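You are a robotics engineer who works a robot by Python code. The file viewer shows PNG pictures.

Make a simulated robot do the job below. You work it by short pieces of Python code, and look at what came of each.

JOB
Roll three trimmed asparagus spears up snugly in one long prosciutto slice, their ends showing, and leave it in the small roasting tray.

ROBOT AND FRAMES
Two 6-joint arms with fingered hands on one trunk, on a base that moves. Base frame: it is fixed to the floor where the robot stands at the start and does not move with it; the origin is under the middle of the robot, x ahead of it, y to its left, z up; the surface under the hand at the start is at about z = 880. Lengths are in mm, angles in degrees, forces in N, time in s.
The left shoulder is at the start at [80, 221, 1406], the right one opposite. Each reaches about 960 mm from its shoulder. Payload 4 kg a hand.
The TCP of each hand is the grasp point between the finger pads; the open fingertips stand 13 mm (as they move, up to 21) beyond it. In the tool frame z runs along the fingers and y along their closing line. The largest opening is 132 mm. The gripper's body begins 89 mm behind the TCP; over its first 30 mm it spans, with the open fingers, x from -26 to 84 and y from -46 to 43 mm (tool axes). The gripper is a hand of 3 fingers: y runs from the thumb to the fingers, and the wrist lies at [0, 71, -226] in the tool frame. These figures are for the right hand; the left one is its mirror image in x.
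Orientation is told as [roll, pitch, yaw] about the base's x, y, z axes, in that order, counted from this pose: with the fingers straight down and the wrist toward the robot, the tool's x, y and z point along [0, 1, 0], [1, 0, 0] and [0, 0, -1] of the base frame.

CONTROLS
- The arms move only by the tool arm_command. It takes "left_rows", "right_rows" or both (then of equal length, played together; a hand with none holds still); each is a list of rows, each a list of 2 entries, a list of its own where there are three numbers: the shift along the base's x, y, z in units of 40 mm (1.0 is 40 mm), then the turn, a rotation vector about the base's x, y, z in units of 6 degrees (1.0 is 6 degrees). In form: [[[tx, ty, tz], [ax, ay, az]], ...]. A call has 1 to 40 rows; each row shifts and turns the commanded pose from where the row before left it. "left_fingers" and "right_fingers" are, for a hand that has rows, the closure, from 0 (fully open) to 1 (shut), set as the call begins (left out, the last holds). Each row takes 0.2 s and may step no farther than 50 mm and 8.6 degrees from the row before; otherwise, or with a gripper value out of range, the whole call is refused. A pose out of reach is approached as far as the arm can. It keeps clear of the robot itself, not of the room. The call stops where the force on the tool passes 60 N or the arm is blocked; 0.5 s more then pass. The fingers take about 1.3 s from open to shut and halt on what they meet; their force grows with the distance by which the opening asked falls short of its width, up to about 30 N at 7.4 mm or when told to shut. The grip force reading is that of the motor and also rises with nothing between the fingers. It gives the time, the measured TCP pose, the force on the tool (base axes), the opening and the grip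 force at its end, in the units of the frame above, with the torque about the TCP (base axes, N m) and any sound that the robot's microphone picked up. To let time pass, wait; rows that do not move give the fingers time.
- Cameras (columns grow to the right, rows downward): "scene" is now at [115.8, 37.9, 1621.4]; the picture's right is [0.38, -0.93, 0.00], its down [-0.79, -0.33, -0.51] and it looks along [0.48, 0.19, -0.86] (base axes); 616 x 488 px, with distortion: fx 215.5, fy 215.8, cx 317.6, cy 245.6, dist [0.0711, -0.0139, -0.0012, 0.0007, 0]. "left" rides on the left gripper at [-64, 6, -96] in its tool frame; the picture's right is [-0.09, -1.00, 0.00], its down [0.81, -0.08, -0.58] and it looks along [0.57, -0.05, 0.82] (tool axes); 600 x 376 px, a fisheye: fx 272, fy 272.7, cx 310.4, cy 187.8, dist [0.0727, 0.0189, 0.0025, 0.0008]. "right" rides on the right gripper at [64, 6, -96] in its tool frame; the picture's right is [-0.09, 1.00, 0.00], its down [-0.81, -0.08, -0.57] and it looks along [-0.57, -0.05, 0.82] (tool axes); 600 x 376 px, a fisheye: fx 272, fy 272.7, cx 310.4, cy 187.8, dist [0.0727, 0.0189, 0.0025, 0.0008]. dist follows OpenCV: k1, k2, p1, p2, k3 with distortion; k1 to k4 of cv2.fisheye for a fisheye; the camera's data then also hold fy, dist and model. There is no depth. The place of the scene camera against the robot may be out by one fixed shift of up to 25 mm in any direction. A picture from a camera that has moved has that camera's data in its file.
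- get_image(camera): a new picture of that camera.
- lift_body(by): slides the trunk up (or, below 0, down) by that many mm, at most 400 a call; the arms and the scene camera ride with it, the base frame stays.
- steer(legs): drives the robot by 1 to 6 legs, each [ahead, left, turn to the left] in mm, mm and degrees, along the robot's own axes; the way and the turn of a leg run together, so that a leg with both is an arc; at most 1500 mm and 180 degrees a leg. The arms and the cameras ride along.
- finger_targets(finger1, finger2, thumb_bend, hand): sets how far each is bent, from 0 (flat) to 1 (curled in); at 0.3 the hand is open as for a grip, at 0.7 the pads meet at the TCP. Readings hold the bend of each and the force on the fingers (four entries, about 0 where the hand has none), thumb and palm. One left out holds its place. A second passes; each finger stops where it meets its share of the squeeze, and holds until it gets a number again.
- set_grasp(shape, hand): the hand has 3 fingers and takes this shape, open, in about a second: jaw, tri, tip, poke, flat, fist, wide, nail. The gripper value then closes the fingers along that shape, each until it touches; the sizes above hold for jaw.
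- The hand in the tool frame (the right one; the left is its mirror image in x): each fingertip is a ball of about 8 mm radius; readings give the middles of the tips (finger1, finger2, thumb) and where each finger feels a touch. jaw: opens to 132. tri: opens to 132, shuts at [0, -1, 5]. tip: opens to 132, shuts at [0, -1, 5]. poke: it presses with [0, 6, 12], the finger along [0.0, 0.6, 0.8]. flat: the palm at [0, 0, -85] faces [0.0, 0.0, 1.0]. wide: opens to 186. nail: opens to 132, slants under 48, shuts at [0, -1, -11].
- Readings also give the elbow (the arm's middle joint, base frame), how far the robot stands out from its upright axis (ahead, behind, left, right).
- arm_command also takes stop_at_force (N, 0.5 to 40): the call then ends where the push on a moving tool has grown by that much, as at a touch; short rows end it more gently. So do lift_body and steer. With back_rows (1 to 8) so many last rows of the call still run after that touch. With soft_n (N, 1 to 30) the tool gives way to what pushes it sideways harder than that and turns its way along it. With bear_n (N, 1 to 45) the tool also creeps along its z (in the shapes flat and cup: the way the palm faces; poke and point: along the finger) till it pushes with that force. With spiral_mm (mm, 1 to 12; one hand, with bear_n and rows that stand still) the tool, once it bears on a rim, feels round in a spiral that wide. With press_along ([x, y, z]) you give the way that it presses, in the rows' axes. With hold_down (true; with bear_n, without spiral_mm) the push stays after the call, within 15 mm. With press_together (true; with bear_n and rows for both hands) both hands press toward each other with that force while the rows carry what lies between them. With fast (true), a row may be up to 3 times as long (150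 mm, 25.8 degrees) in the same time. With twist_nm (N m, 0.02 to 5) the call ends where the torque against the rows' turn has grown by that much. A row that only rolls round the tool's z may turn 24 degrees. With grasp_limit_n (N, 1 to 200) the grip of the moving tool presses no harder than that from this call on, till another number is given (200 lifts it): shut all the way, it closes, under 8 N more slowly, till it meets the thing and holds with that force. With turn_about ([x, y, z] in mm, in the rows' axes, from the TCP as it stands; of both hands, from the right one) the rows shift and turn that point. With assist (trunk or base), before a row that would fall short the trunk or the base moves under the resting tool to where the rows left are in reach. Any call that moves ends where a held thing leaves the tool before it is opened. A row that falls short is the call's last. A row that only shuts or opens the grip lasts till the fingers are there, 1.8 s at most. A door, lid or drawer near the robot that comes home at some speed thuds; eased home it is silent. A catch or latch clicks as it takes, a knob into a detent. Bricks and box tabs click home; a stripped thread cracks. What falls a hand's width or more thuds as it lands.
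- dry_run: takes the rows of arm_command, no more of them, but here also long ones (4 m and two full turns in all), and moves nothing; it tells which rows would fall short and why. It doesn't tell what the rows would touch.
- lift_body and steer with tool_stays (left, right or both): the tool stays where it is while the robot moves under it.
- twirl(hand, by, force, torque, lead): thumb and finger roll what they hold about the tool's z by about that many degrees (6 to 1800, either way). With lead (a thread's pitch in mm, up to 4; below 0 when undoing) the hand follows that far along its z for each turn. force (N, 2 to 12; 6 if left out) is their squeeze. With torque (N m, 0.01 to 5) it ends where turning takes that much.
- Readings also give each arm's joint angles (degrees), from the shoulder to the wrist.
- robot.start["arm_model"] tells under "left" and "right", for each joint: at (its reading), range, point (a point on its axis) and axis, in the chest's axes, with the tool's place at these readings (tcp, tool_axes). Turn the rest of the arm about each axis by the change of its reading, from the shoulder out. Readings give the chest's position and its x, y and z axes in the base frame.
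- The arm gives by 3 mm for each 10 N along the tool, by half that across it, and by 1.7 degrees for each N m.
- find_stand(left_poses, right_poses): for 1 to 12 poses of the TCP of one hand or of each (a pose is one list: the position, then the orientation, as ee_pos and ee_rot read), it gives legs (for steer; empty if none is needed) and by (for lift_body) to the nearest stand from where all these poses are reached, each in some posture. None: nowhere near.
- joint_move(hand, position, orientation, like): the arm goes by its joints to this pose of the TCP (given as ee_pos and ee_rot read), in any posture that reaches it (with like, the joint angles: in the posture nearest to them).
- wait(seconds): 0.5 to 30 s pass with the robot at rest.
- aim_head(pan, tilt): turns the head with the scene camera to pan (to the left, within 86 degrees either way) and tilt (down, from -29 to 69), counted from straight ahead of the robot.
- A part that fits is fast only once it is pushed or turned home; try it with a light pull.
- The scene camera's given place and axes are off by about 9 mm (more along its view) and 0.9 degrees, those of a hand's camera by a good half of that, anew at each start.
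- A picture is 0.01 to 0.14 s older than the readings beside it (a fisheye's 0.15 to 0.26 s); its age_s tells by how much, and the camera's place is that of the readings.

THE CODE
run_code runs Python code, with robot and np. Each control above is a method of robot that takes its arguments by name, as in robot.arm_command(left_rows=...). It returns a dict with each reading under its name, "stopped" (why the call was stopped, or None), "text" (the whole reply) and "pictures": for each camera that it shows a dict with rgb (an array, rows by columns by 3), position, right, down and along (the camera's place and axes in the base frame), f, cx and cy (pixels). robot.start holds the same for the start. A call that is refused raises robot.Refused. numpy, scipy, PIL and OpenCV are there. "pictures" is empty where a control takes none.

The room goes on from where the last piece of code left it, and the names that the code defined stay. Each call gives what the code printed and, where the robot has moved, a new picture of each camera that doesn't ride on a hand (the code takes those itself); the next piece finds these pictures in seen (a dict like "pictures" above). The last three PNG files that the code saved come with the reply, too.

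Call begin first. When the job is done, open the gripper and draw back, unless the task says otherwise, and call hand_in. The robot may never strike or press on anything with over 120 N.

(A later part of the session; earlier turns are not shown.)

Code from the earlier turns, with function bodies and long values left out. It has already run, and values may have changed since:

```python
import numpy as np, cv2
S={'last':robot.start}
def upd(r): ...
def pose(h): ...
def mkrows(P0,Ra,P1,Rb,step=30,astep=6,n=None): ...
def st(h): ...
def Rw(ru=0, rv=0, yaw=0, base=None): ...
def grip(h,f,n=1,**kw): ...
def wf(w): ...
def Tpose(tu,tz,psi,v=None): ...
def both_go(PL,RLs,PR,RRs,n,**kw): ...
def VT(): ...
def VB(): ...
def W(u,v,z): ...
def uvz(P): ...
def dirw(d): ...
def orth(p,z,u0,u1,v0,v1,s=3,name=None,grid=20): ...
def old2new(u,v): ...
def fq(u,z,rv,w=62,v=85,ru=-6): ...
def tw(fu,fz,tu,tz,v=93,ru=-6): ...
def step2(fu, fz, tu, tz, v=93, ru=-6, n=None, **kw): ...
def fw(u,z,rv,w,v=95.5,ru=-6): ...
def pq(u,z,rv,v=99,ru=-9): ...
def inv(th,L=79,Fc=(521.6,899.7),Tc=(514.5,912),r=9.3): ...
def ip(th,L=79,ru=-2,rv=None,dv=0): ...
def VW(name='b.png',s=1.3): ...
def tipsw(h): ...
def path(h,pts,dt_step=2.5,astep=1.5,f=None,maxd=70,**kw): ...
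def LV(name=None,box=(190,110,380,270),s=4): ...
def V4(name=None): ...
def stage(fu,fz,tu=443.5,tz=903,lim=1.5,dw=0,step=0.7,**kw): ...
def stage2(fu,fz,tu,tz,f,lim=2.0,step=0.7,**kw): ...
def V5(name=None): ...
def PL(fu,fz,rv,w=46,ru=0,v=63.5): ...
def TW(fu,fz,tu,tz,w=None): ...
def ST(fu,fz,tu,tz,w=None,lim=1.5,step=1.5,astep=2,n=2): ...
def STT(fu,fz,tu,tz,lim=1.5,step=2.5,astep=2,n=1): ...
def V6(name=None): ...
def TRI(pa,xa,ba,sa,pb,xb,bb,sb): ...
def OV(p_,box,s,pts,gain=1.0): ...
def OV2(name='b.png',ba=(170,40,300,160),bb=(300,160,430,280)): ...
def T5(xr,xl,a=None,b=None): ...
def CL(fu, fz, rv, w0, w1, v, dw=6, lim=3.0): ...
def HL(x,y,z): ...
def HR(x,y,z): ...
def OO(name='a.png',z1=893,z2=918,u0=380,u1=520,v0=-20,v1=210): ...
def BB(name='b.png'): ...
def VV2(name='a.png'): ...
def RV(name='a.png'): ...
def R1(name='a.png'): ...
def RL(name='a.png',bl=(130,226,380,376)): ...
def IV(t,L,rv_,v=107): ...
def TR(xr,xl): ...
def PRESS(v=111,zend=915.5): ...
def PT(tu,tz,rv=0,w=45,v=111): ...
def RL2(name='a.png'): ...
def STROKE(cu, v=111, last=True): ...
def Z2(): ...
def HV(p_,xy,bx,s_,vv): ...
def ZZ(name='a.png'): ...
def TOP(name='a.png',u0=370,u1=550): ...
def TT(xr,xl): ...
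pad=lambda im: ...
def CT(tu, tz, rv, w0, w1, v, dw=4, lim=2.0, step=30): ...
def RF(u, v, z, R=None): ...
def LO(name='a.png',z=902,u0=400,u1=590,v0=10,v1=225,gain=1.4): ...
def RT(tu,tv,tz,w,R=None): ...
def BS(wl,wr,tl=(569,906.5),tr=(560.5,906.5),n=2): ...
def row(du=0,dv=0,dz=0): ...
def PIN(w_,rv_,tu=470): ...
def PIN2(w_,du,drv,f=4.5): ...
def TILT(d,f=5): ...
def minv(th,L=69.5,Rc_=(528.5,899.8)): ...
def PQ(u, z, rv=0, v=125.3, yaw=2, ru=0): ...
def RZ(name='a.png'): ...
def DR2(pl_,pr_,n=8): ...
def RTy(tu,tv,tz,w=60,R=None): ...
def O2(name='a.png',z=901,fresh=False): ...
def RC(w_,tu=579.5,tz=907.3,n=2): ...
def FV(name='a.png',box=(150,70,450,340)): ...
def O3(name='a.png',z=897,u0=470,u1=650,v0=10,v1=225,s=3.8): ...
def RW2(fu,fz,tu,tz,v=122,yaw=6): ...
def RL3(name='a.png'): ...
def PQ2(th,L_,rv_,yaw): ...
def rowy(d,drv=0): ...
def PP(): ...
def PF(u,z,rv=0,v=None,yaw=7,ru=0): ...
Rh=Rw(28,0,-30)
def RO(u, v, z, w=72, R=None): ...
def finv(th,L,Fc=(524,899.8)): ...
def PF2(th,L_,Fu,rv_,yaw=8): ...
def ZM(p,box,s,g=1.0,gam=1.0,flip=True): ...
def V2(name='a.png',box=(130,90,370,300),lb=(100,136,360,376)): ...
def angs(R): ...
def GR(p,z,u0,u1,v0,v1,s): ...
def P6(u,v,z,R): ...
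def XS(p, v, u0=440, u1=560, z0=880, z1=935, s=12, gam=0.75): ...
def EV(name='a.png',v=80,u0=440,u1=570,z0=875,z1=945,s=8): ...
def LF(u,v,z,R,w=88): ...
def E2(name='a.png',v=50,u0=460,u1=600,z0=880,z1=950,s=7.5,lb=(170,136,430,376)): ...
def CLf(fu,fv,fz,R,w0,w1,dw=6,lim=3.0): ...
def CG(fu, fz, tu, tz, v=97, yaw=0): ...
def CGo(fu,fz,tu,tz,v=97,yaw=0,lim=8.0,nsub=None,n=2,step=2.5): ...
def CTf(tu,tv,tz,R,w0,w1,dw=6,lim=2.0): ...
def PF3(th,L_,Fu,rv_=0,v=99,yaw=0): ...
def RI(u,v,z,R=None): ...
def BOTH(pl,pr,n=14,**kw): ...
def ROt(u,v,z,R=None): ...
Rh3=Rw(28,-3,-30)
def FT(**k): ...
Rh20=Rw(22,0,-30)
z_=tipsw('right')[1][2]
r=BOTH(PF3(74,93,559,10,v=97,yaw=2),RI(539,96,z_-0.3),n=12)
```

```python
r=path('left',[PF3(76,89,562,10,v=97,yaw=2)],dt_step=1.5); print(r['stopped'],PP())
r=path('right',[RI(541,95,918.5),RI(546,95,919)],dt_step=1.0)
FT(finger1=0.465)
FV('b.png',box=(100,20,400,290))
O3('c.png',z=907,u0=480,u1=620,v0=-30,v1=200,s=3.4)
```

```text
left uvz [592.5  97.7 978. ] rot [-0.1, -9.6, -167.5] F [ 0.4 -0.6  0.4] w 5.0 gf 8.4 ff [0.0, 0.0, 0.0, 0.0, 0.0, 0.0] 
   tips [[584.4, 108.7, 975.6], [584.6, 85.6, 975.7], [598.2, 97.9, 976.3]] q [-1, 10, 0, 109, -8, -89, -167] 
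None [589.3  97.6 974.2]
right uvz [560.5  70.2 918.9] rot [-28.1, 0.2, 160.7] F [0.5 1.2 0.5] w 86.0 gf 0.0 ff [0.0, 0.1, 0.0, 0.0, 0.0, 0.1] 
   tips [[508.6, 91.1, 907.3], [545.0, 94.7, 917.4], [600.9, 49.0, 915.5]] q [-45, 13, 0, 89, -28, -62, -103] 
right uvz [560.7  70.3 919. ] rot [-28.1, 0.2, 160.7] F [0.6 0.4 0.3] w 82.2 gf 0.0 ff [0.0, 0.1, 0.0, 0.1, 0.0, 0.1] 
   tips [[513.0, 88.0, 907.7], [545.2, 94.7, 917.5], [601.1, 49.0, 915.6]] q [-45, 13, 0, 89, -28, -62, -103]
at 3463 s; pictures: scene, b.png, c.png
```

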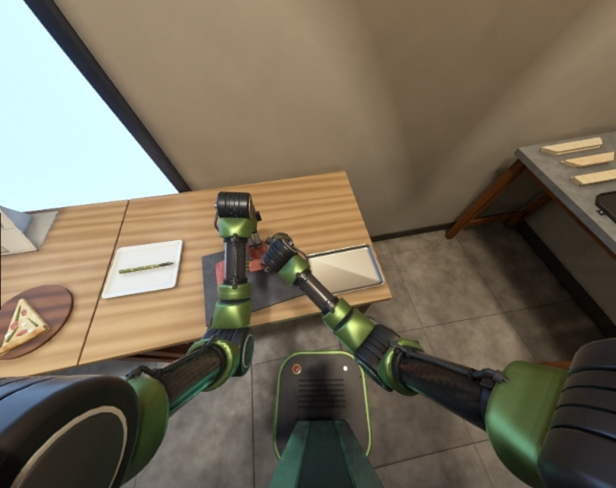

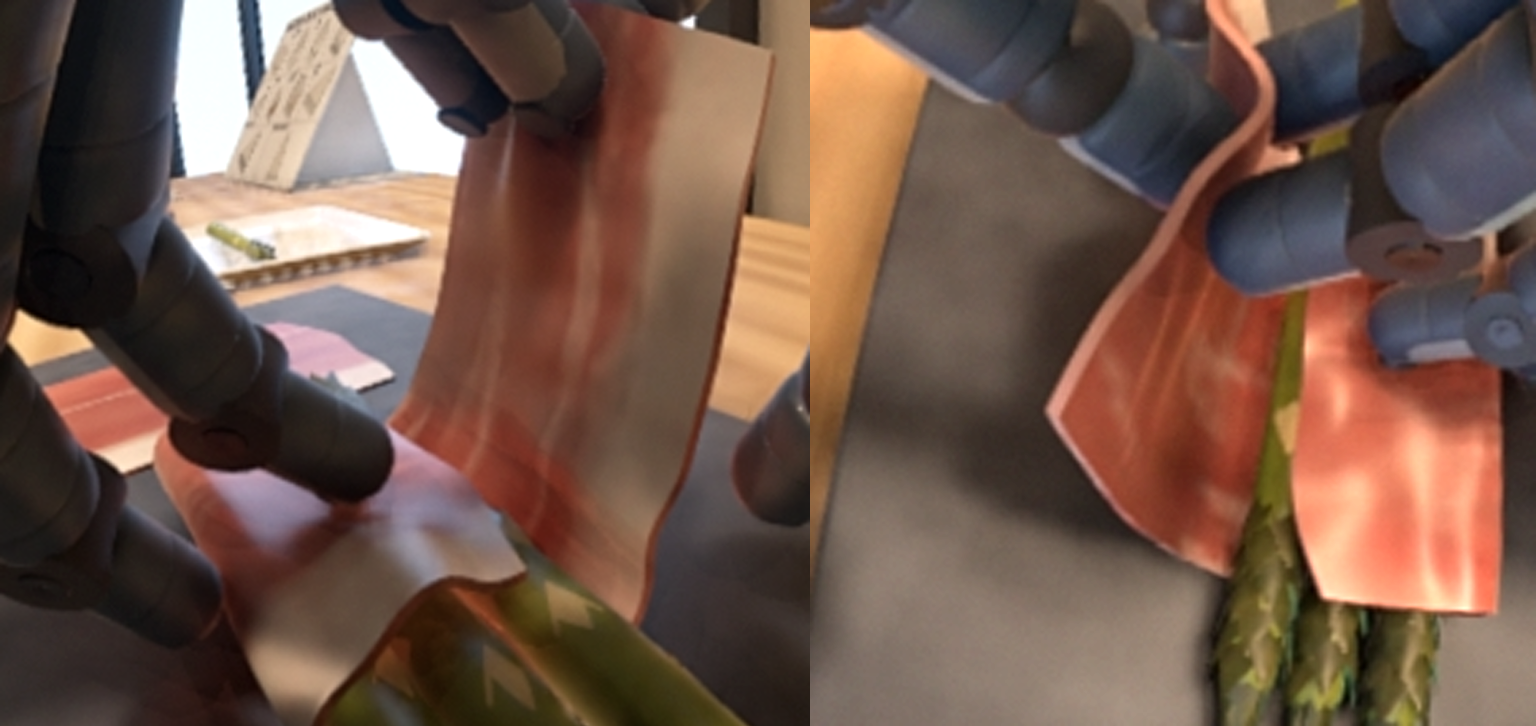

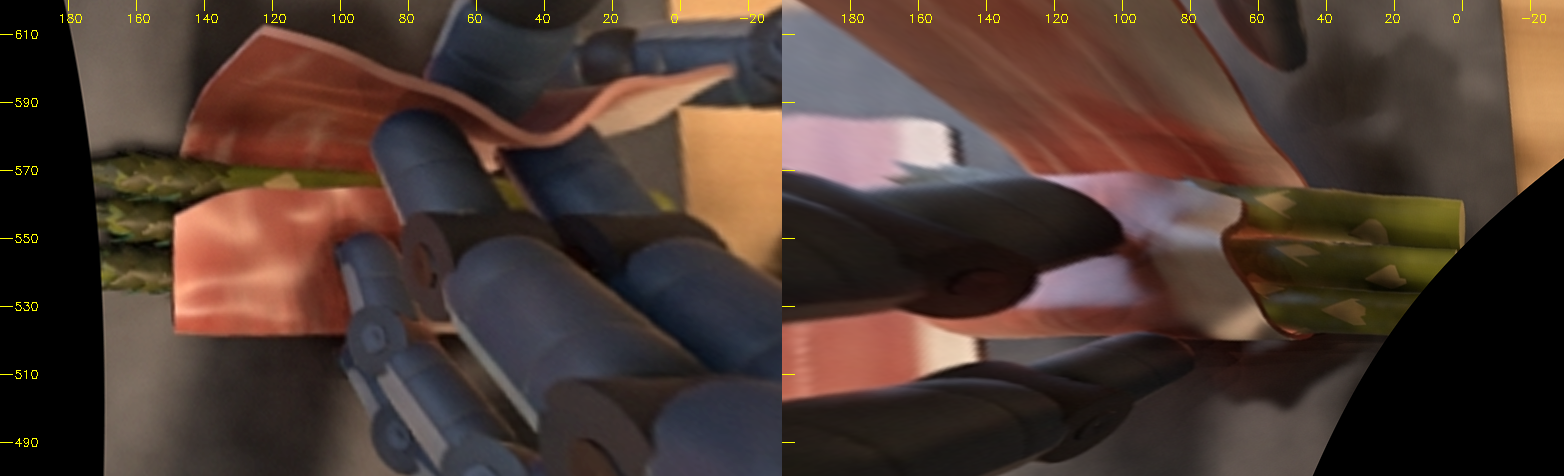

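```python
r=path('right',[RI(543,92,930),RI(525,55,940),RI(510,22,935,Rw(10,0,-15))],dt_step=4,astep=3)
r=grip('right',wf(72),n=2); st('right')
Rb_=Rw(5,0,-8)
r=path('right',[RI(506,14,920,Rb_),RI(506,14,904,Rb_)],dt_step=3,astep=3); print('out of reach' in r['text'])
r=path('left',[PF3(76,87,563,10,v=97,yaw=2)],dt_step=1.5)
O3('a.png',z=903,u0=480,u1=620,v0=-30,v1=200,s=3.4)
r=path('right',[RI(522,14,904,Rb_)],dt_step=1.2,stop_at_force=3); print(r['stopped'])
O3('c.png',z=903,u0=480,u1=620,v0=-30,v1=200,s=3.4)
```

```text
right uvz [532.6   4.7 940.9] rot [-10.0, -0.1, 175.6] F [-1.6 -0.8  0.1] w 82.2 gf 0.2 ff [0.1, 0.0, 0.1, 0.1, 0.0, 0.1] 
   tips [[481.1, 6.6, 933.0], [511.0, 23.3, 935.4], [576.7, -6.6, 936.9]] q [-42, 13, 0, 97, -21, -74, -133] 
right uvz [532.8   4.7 940.8] rot [-9.9, -0.1, 175.6] F [ 0.9  0.8 -0.5] w 72.7 gf 0.1 ff [0.0, 0.0, 0.1, 0.0, 0.0, 0.0] 
   tips [[486.5, 5.3, 934.0], [494.5, 28.0, 937.7], [577.0, -6.5, 936.8]] q [-42, 13, 0, 96, -21, -74, -133] 
right uvz [546.6  -4.6 907.7] rot [-4.8, -0.3, -177.9] F [-0.  -0.1  0. ] w 72.9 gf 0.1 ff [0.1, 0.0, 0.1, 0.0, 0.0, 0.0] 
   tips [[500.5, -9.9, 902.1], [505.1, 13.8, 904.3], [591.7, -11.2, 903.6]] q [-41, 15, 0, 89, -21, -69, -140] 
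False
left uvz [593.2  97.  975.2] rot [0.1, -10.4, -167.5] F [ 0.2 -0.1  0.1] w 5.0 gf 8.2 ff [0.1, 0.1, 0.0, 0.1, 0.0, 0.0] 
   tips [[585.1, 108.0, 972.8], [585.3, 84.9, 973.1], [598.9, 97.2, 973.4]] q [-1, 10, 0, 108, -7, -89, -166] 
right uvz [563.7  -4.  907. ] rot [-4.6, 0.2, -177.3] F [-0.1  0.1  0.6] w 72.5 gf 0.0 ff [0.8, 0.1, 0.1, 0.0, 0.1, 0.0] 
   tips [[518.8, -9.2, 901.0], [522.1, 13.9, 903.2], [608.9, -10.1, 903.3]] q [-40, 17, 0, 86, -20, -67, -141] 
None
at 3478 s; pictures: scene, a.png, c.png
```

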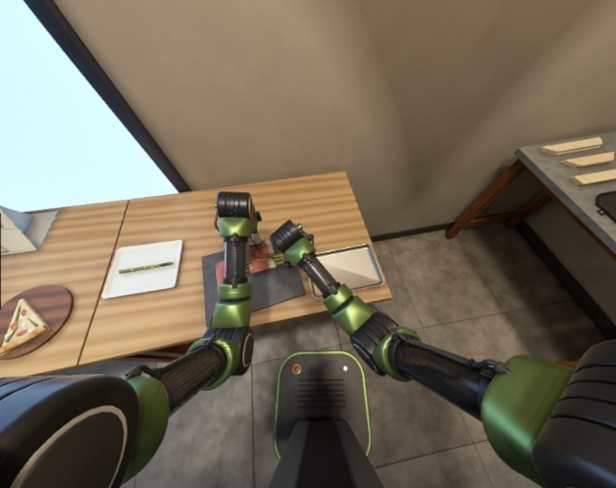

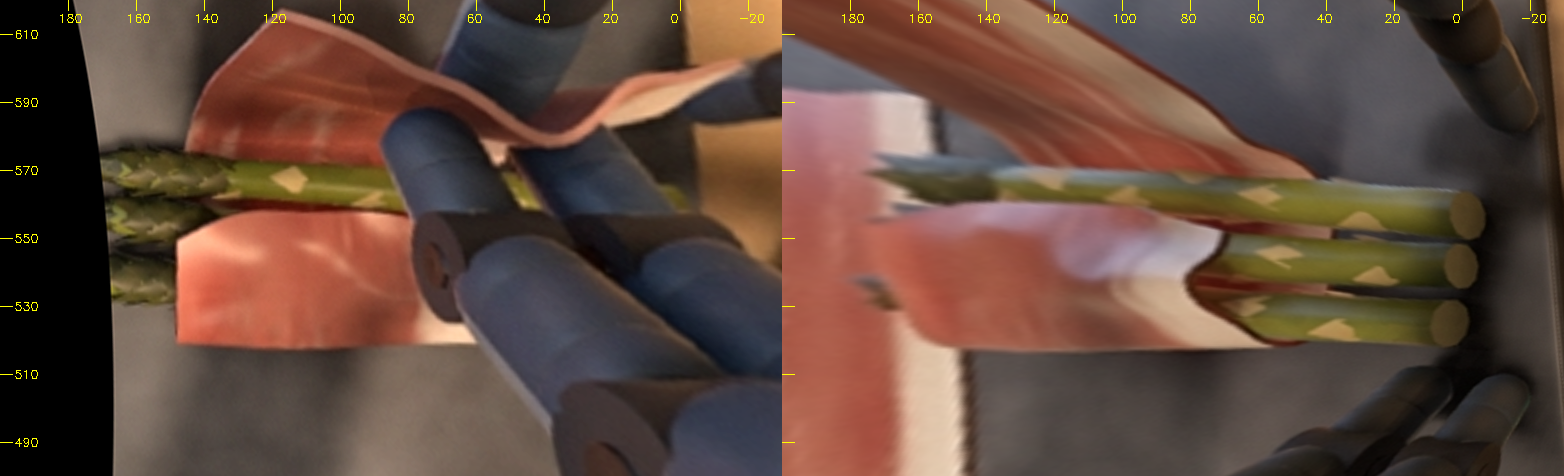

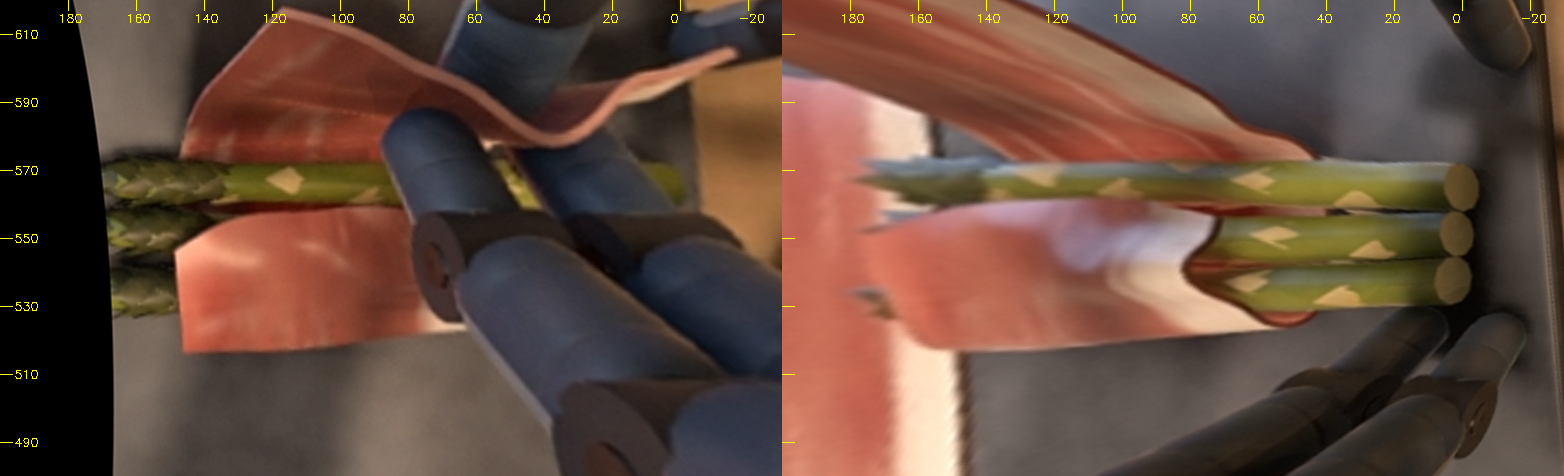

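```python
r=path('right',[RI(510,14,906,Rb_),RI(505,18,930,Rb_),RO(490,40,930)],dt_step=4,astep=3)
FT(finger1=0.46,finger2=0.61,thumb_bend=0.48)
r=path('right',[RI(528,75,938),RI(536,99,934)],dt_step=4,astep=3); print('out of reach' in r['text'])
r=path('right',[RI(536,99,919)],dt_step=1.5,stop_at_force=2); print(r['stopped'])
r=path('right',[RI(542,99,918.5),RI(548,99,919)],dt_step=1.0); print(r['stopped'])
FV('b.png',box=(100,20,400,290))
O3('c.png',z=907,u0=480,u1=620,v0=-30,v1=200,s=3.4)
```

```text
right uvz [531.5  24.1 941.6] rot [-28.5, 0.1, 160.5] F [-0.1  0.8  0.6] w 72.4 gf 0.1 ff [0.1, 0.0, 0.0, 0.1, 0.1, 0.1] 
   tips [[489.6, 39.2, 931.7], [499.9, 56.8, 943.1], [571.8, 2.8, 938.2]] q [-42, 6, 0, 102, -24, -65, -108] 
right uvz [531.6  24.2 942.1] rot [-28.6, 0.0, 160.7] F [-0.2  0.4 -0.2] w 78.2 gf 0.1 ff [0.0, 0.0, 0.0, 0.0, 0.0, 0.0] 
   tips [[486.8, 40.3, 932.1], [516.9, 47.3, 942.9], [572.0, 3.0, 938.6]] q [-42, 6, 0, 102, -24, -65, -109] 
right uvz [551.7  75.7 930.9] rot [-27.9, 0.2, 160.6] F [ 0.7 -0.3  0.1] w 78.3 gf 0.1 ff [0.0, 0.1, 0.1, 0.0, 0.0, 0.0] 
   tips [[506.9, 91.7, 920.8], [538.2, 98.3, 931.0], [592.1, 54.4, 927.5]] q [-46, 12, 0, 92, -28, -65, -103] 
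False
right uvz [549.1  75.8 919.7] rot [-27.9, 0.2, 160.6] F [-0.   1.  -0.6] w 78.3 gf 0.0 ff [0.1, 0.0, 0.0, 0.0, 0.0, 0.0] 
   tips [[504.3, 91.8, 909.6], [535.6, 98.4, 919.8], [589.5, 54.5, 916.3]] q [-47, 12, 0, 90, -28, -63, -102] 
None
right uvz [558.8  76.3 918.9] rot [-27.7, -0.4, 160.0] F [ 0.  -0.9  0.1] w 77.8 gf 0.1 ff [0.0, 0.1, 0.0, 0.0, 0.1, 0.0] 
   tips [[514.0, 92.8, 909.4], [545.5, 99.1, 919.2], [598.8, 54.6, 915.0]] q [-46, 14, 0, 88, -28, -63, -102] 
None
at 3498 s; pictures: scene, b.png, c.png
```

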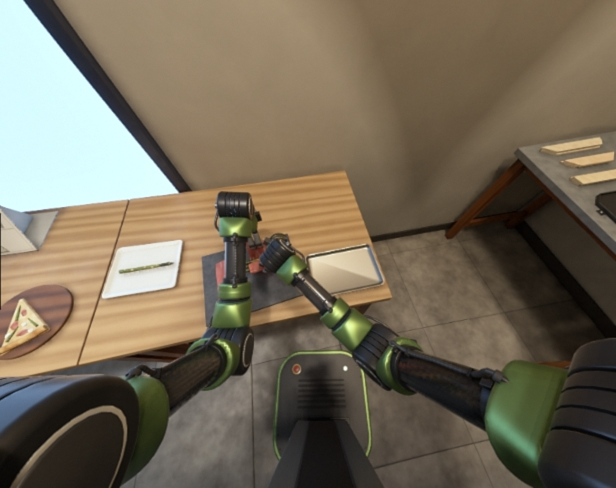

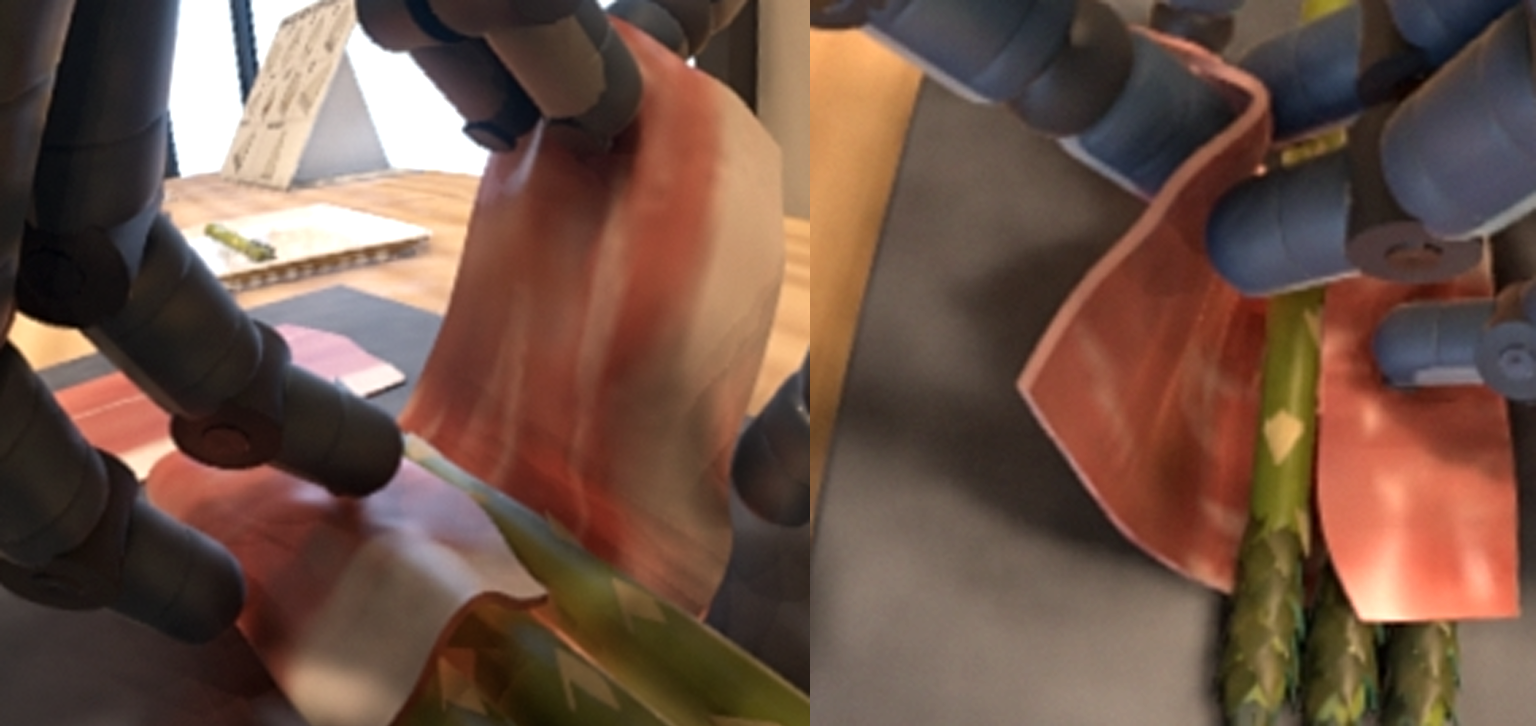

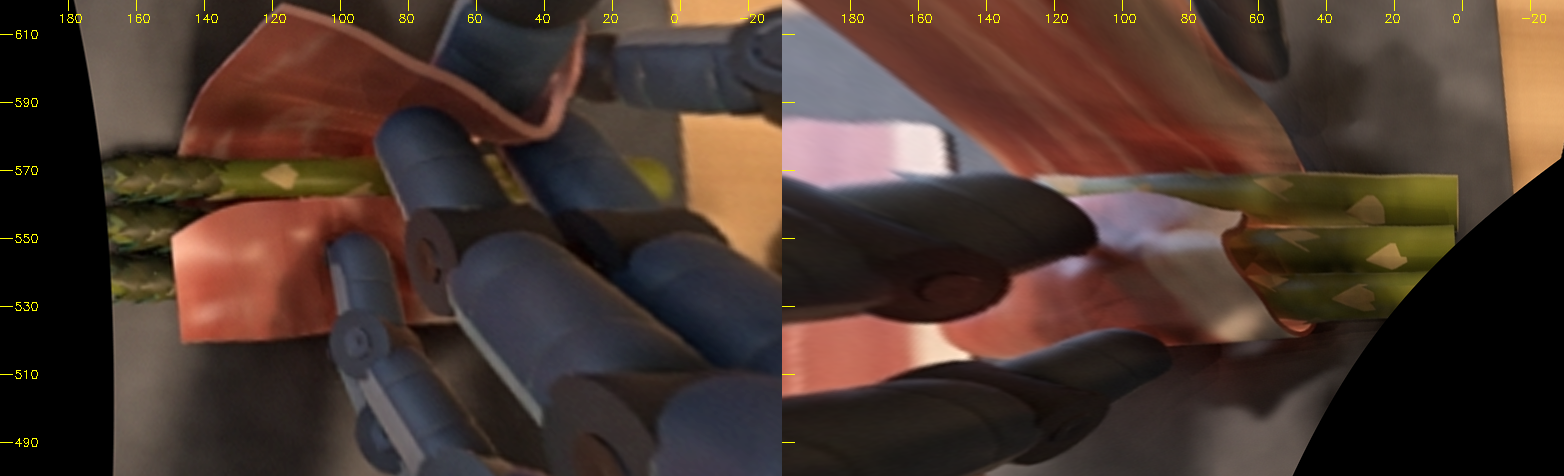

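```python
r=path('right',[RI(546,96,917.2),RI(550,96,917.8),RI(556,96,919.5)],dt_step=0.8); print(r['stopped'])
FV('b.png',box=(100,20,400,290))
O3('c.png',z=907,u0=480,u1=620,v0=-30,v1=200,s=3.4)
```

```text
right uvz [561.8  72.2 918.7] rot [-28.4, -0.2, 160.7] F [-0.6 -0.4  0. ] w 78.2 gf 0.0 ff [0.1, 0.0, 0.0, 0.0, 0.1, 0.0] 
   tips [[515.4, 88.4, 909.2], [548.2, 94.8, 919.1], [602.1, 51.0, 915.0]] q [-45, 13, 0, 88, -27, -62, -102] STOP stopped in row 10 (right hand): the held thing left the tool; the commanded pose is now the measured one
stopped in row 10 (right hand): the held thing left the tool; the commanded pose is now the measured one
at 3501 s; pictures: scene, b.png, c.png
```

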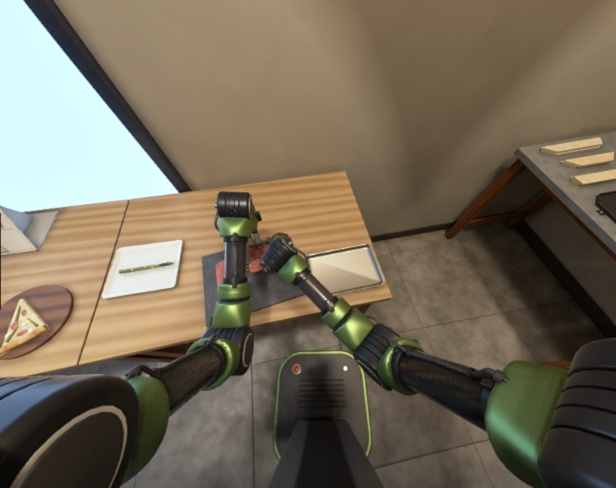

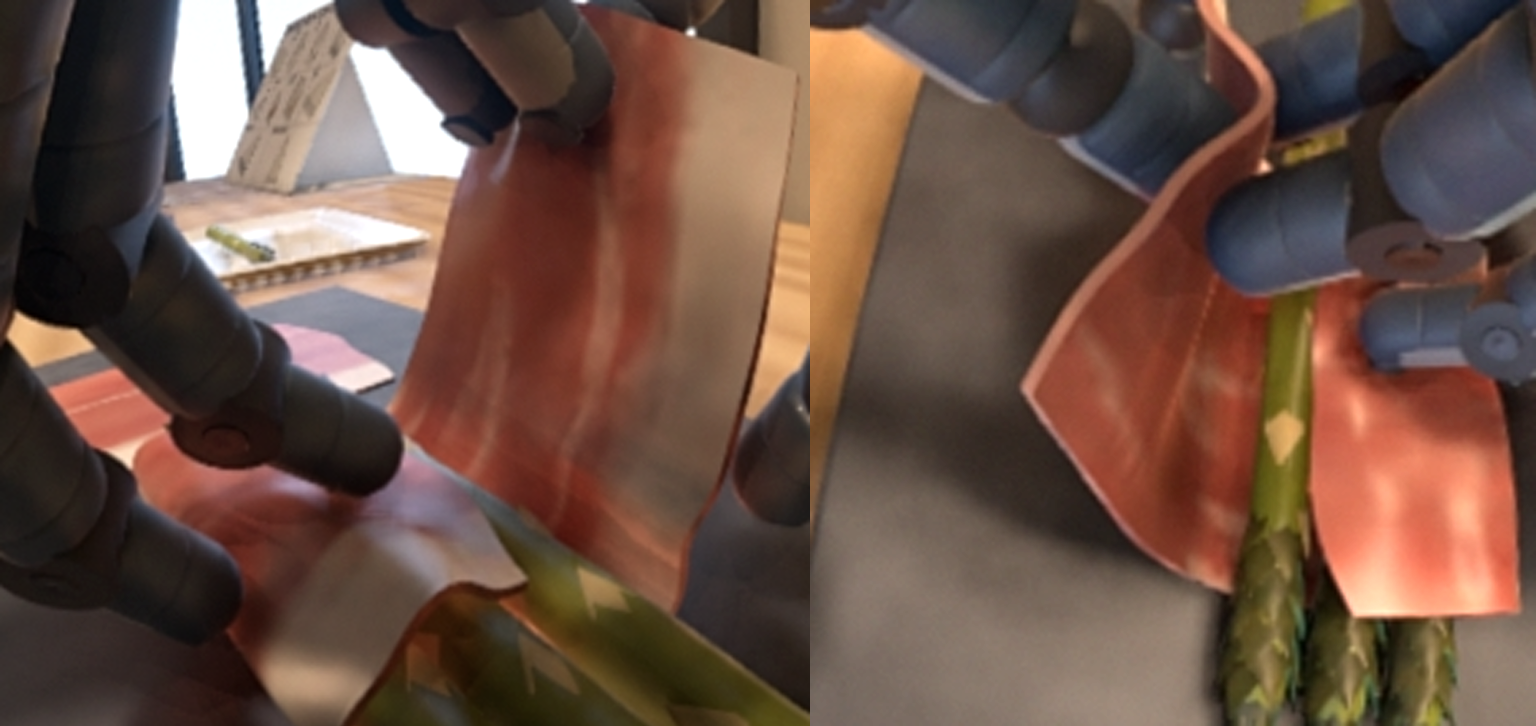

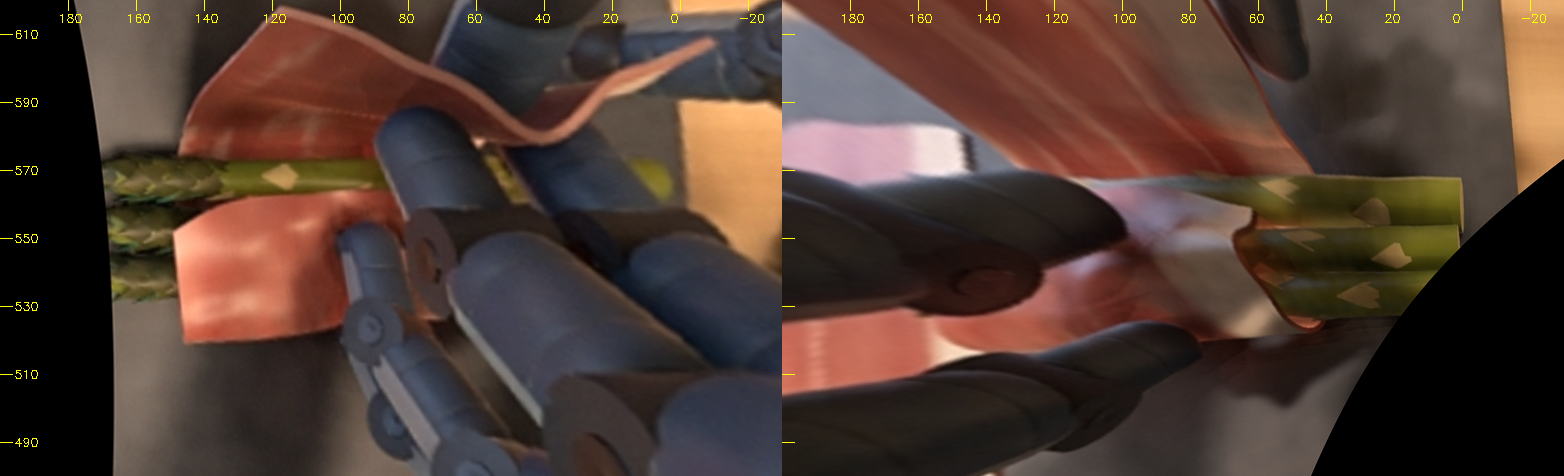

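```python
def go2(h,p,tol=2.0,tries=3,**kw):
    for i in range(tries):
        r=path(h,[p],**kw)
        if not (r['stopped'] and 'left the tool' in r['stopped']): break
    return r
r=go2('right',RI(556,95,919.5),dt_step=0.8); print(r['stopped'])
FV('b.png',box=(100,20,400,290))
O3('c.png',z=907,u0=480,u1=620,v0=-30,v1=200,s=3.4)
```

```text
right uvz [570.3  73.3 918. ] rot [-28.4, -0.2, 160.8] F [-1.4 -0.8  0.3] w 79.1 gf 0.0 ff [0.0, 0.0, 0.0, 0.0, 0.0, 0.0] 
   tips [[523.9, 89.3, 908.5], [556.7, 95.9, 918.4], [610.7, 52.1, 914.3]] q [-45, 14, 0, 87, -27, -61, -103] 
None
at 3505 s; pictures: scene, b.png, c.png
```

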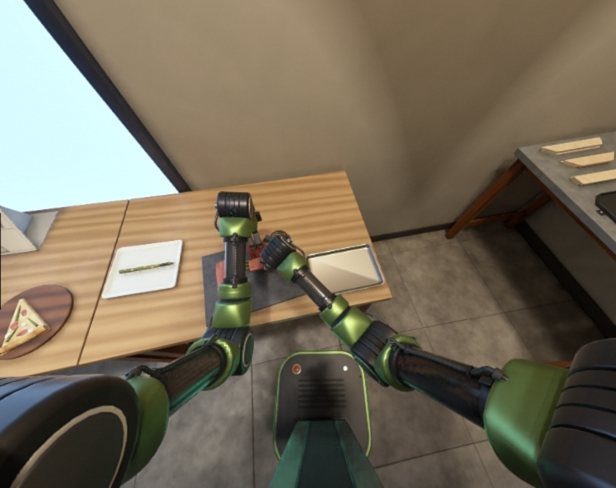

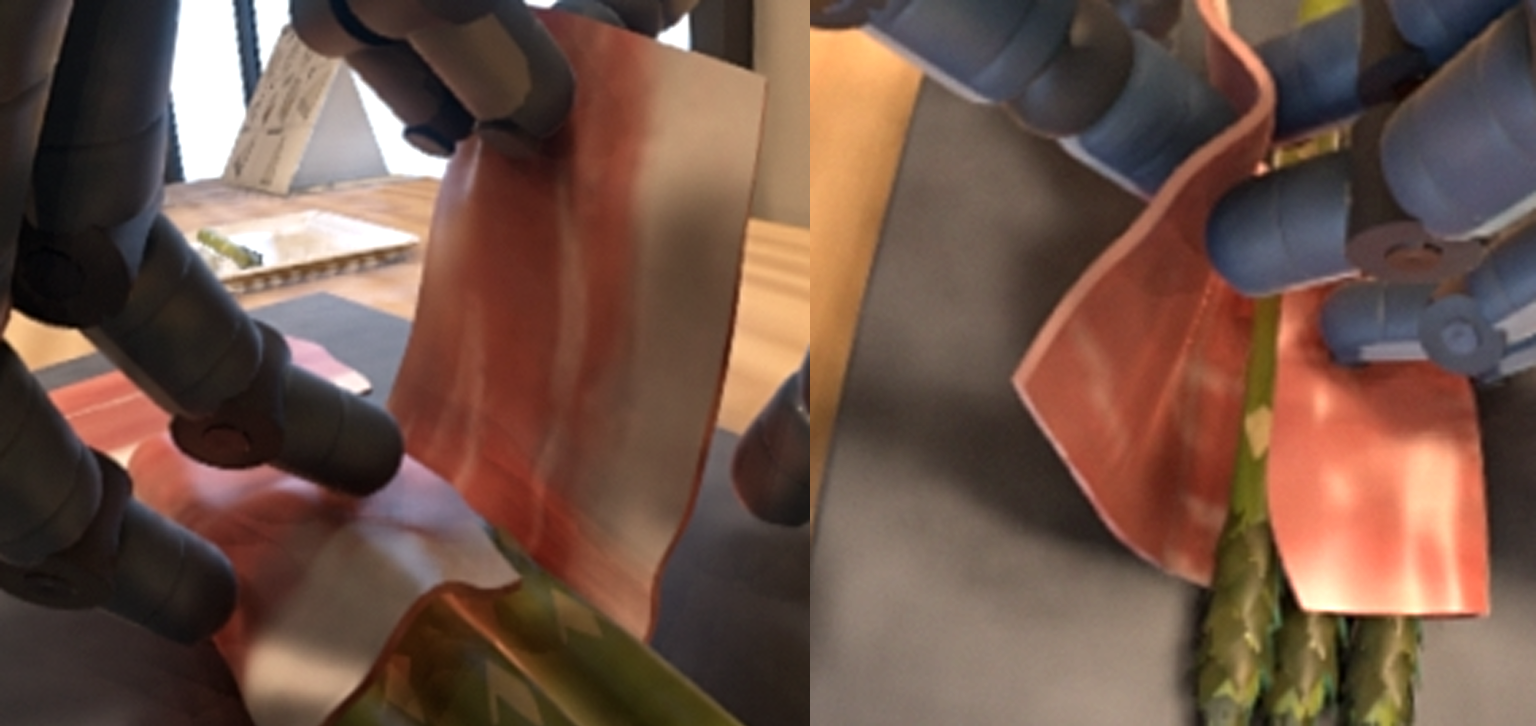

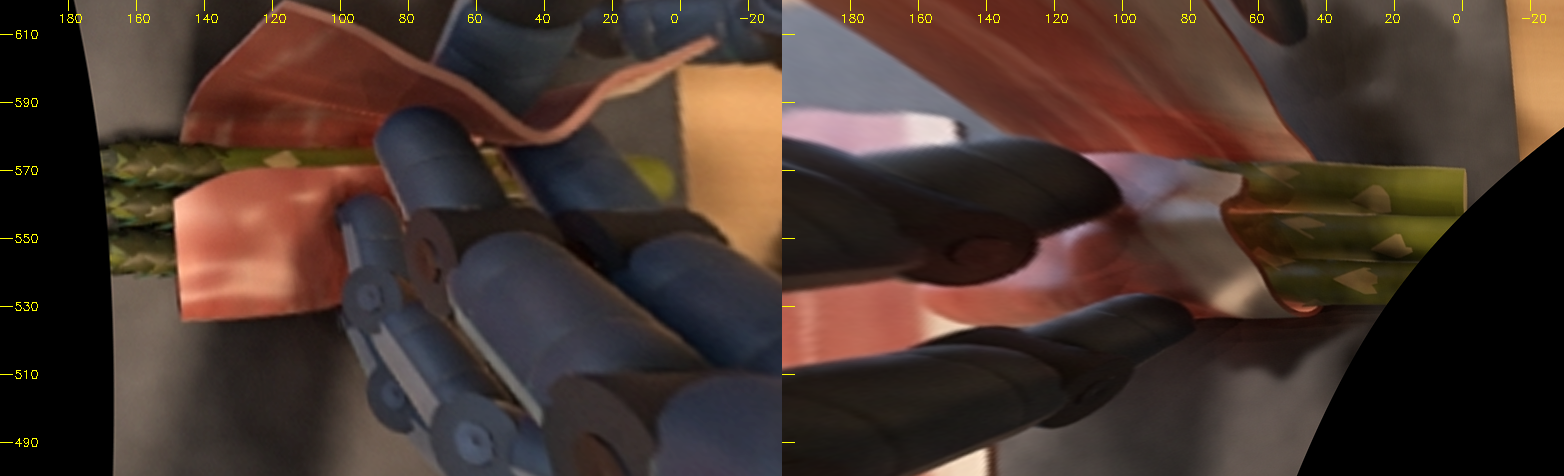

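```python
def chain(x,ytip,sgn=1):
    # rough finger chain in the tool frame for a tip at y=ytip (sgn -1: thumb)
    a=np.radians(np.interp(ytip,[8,31,52,75],[58,48,22,5]))
    tip=np.array([x,ytip,5.]); k1=tip+23*np.array([0,np.sin(a),-np.cos(a)])
    y2=np.interp(ytip,[8,31,52,75],[52,62,68,76]); k2=np.array([x,y2,-42.]); b=np.array([x,36,-92.])
    P=np.array([tip,k1,k2,b]); P[:,1]*=sgn; return P
def pts_(C): return np.vstack([np.linspace(C[i],C[i+1],8) for i in range(len(C)-1)])
def clr(pl,pr,yr=(47,22,46)):
    Lp=np.vstack([pts_(c) for c in (chain(12,8),chain(-12,8),chain(0,8,-1))])@pl[3].T+W(*pl[:3])
    out=[]
    for c in (chain(12,yr[0]),chain(-12,yr[1]),chain(0,yr[2],-1)):
        Rp_=pts_(c)@pr[3].T+W(*pr[:3]); out.append(np.linalg.norm(Lp[:,None]-Rp_[None],axis=2).min())
    return np.round(out,0)
print(S['last']['right_fingertips'])
print('touched',clr((507.8,129.1,966.8,Rw(0,22,8)),(524.4,97.8,919.1,Rh)))
print('maybe',clr((518.5,132.3,974.9,Rw(0,20,8)),(524.4,97.8,919.1,Rh)))
print('clear',clr((492.4,131.2,951.7,Rw(0,24,8)),(514,82.9,919.3,Rh)))
for name,pr in [('now',RI(556,95,919)),('v86',RI(556,86,919)),('v86 ru40',RI(556,86,919,Rw(40,0,-30))),('v80 ru40 back',RI(548,80,919,Rw(40,0,-30))),('v72',RI(548,72,919))]:
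    print(name,np.round(uvz(W(*pr[:3])+pr[3]@np.array(S['last']['right_fingertips'][0])),0))
    for rv_,ru_ in ((20,0),(30,-10)):
        print('  ',rv_,ru_,[ (th,int(clr(PF(*finv(th,83,(570,899.6)),rv=rv_,v=99,yaw=2,ru=ru_),pr).min())) for th in (90,100,110,120,130,140,150,160)])
```

```text
[[12.3, 49.4, 5.0], [-11.5, 23.0, 5.9], [0.2, -45.6, 3.9]]
touched [41. 17. 80.]
maybe [52. 29. 83.]
clear [43. 17. 87.]
now [522.  90. 909.]
   20 0 [(90, 40), (100, 30), (110, 20), (120, 11), (130, 2), (140, 6), (150, 3), (160, 3)]
   30 -10 [(90, 47), (100, 36), (110, 26), (120, 16), (130, 8), (140, 1), (150, 2), (160, 6)]
v86 [522.  81. 909.]
   20 0 [(90, 44), (100, 34), (110, 25), (120, 16), (130, 8), (140, 1), (150, 11), (160, 11)]
   30 -10 [(90, 51), (100, 40), (110, 31), (120, 22), (130, 13), (140, 2), (150, 6), (160, 12)]
v86 ru40 [524.  83. 904.]
   20 0 [(90, 53), (100, 46), (110, 36), (120, 26), (130, 16), (140, 7), (150, 8), (160, 14)]
   30 -10 [(90, 55), (100, 49), (110, 39), (120, 29), (130, 18), (140, 9), (150, 7), (160, 13)]
v80 ru40 back [516.  77. 904.]
   20 0 [(90, 57), (100, 51), (110, 42), (120, 32), (130, 23), (140, 14), (150, 10), (160, 14)]
   30 -10 [(90, 60), (100, 54), (110, 45), (120, 35), (130, 25), (140, 16), (150, 10), (160, 12)]
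v72 [514.  67. 909.]
   20 0 [(90, 58), (100, 48), (110, 39), (120, 30), (130, 21), (140, 15), (150, 14), (160, 19)]
   30 -10 [(90, 61), (100, 53), (110, 43), (120, 33), (130, 23), (140, 16), (150, 14), (160, 17)]
at 3505 s; pictures: none, as the robot has not moved
```

```python
R40=Rw(40,0,-30)
d=robot.dry_run(right_rows=mkrows(*pose('right'),W(*RI(557,89,919.5,R40)[:3]),R40,3,3)); print(d['text'][:300])
r=path('left',[PF3(82,83,570,12,v=98,yaw=1)],dt_step=1.5); print(PP())
r=go2('right',RI(557.5,89,919.8,R40),dt_step=1.2,astep=1.2); print(r['stopped'],'out of reach' in r['text'])
FV('a.png',box=(100,20,400,290))
r=path('left',[PF3(92,83,570,16,v=98,yaw=1),PF3(102,83,570,20,v=98,yaw=1)],dt_step=2); print(PP(),r['stopped'],'out of reach' in r['text'])
FV('b.png',box=(100,20,400,290))
```

```text
every row is in reach
right fingertips at the last pose, as now bent (base frame): [[474.0, 246.0, 906.0], [505.0, 255.0, 921.0], [566.0, 223.0, 915.0]]
left uvz [591.2  98.5 972.3] rot [-0.1, -12.0, -168.5] F [-0.3 -0.6 -0.9] w 5.1 gf 7.6 ff [0.1, 0.0, 0.0, 0.1, 0.1, 0.0] 
   tips [[583.2, 109.6, 970.2], [583.8, 86.7, 970.0], [596.9, 98.6, 970.4]] q [-1, 11, 0, 107, -7, -90, -168] 
[587.9  98.4 968.6]
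right uvz [572.1  66.6 918.2] rot [-40.0, 0.1, 160.4] F [-0.3  0.1  0. ] w 79.4 gf 0.1 ff [0.1, 0.0, 0.0, 0.1, 0.1, 0.0] 
   tips [[527.2, 85.4, 905.7], [558.5, 89.1, 921.0], [612.7, 45.8, 915.2]] q [-42, 8, 0, 90, -24, -49, -98] 
None False
left uvz [568.6  97.7 971.4] rot [0.3, -19.7, -168.7] F [-0.4 -0.1 -0.5] w 5.1 gf 8.3 ff [0.0, 0.1, 0.0, 0.0, 0.0, 0.0] 
   tips [[560.4, 108.8, 970.3], [561.2, 85.6, 971.3], [573.9, 97.7, 968.8]] q [0, 12, 0, 106, -4, -97, -168] 
[564.8  97.6 968.2] None False
at 3512 s; pictures: scene, a.png, b.png
```

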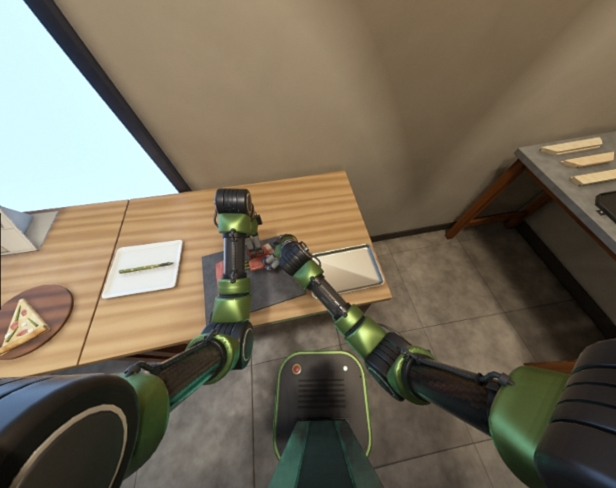

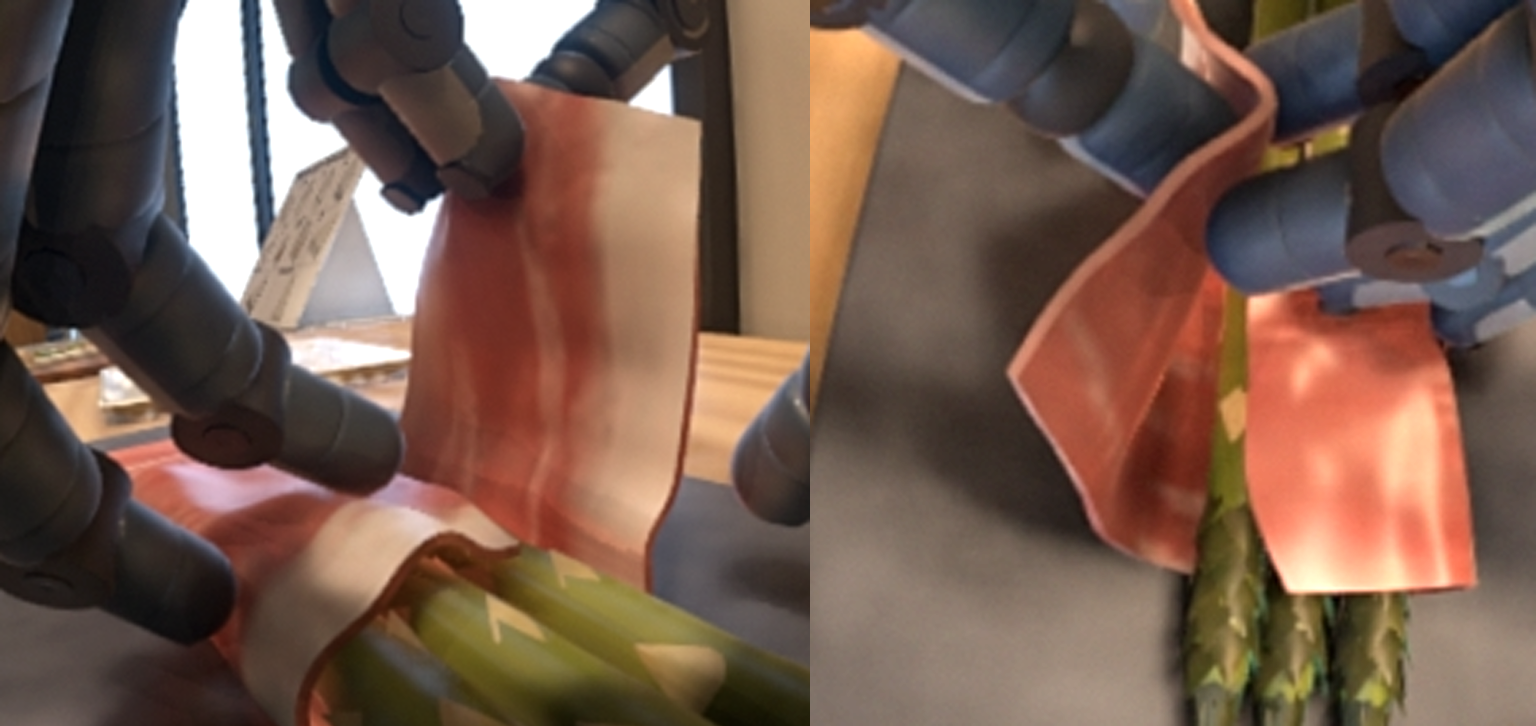

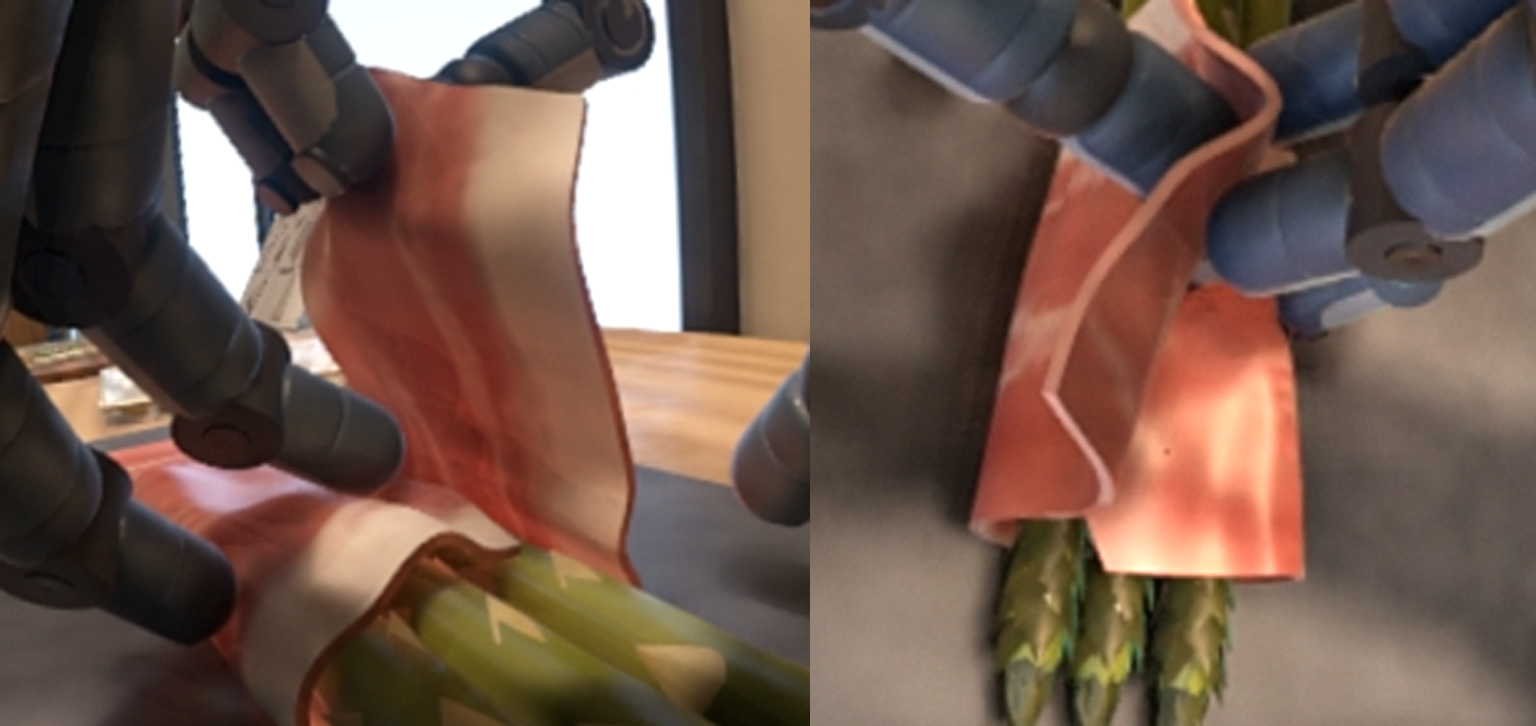

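```python
r=path('left',[PF3(108,86,573,21,v=98,yaw=1),PF3(116,87,573,23,v=98,yaw=1)],dt_step=1.5); print(PP(),r['stopped'],'out of reach' in r['text']); st('right')
FV('b.png',box=(100,20,400,290))
```

```text
left uvz [553.5  99.1 968.6] rot [-0.3, -23.0, -168.5] F [-0.6  0.3  0.8] w 5.1 gf 7.8 ff [0.0, 0.0, 0.1, 0.0, 0.0, 0.0] 
   tips [[545.3, 110.3, 968.1], [546.1, 86.7, 967.0], [558.7, 99.2, 965.7]] q [0, 12, 0, 105, -4, -100, -168] 
[549.5  99.1 965.6] None False
right uvz [572.   66.9 918.4] rot [-40.0, 0.1, 160.4] F [0.3 0.6 0.3] w 79.3 gf 0.1 ff [0.0, 0.1, 0.0, 0.0, 0.0, 0.0] 
   tips [[527.1, 85.7, 905.9], [558.4, 89.4, 921.2], [612.6, 46.1, 915.4]] q [-42, 8, 0, 90, -24, -49, -98]
at 3515 s; pictures: scene, b.png
```

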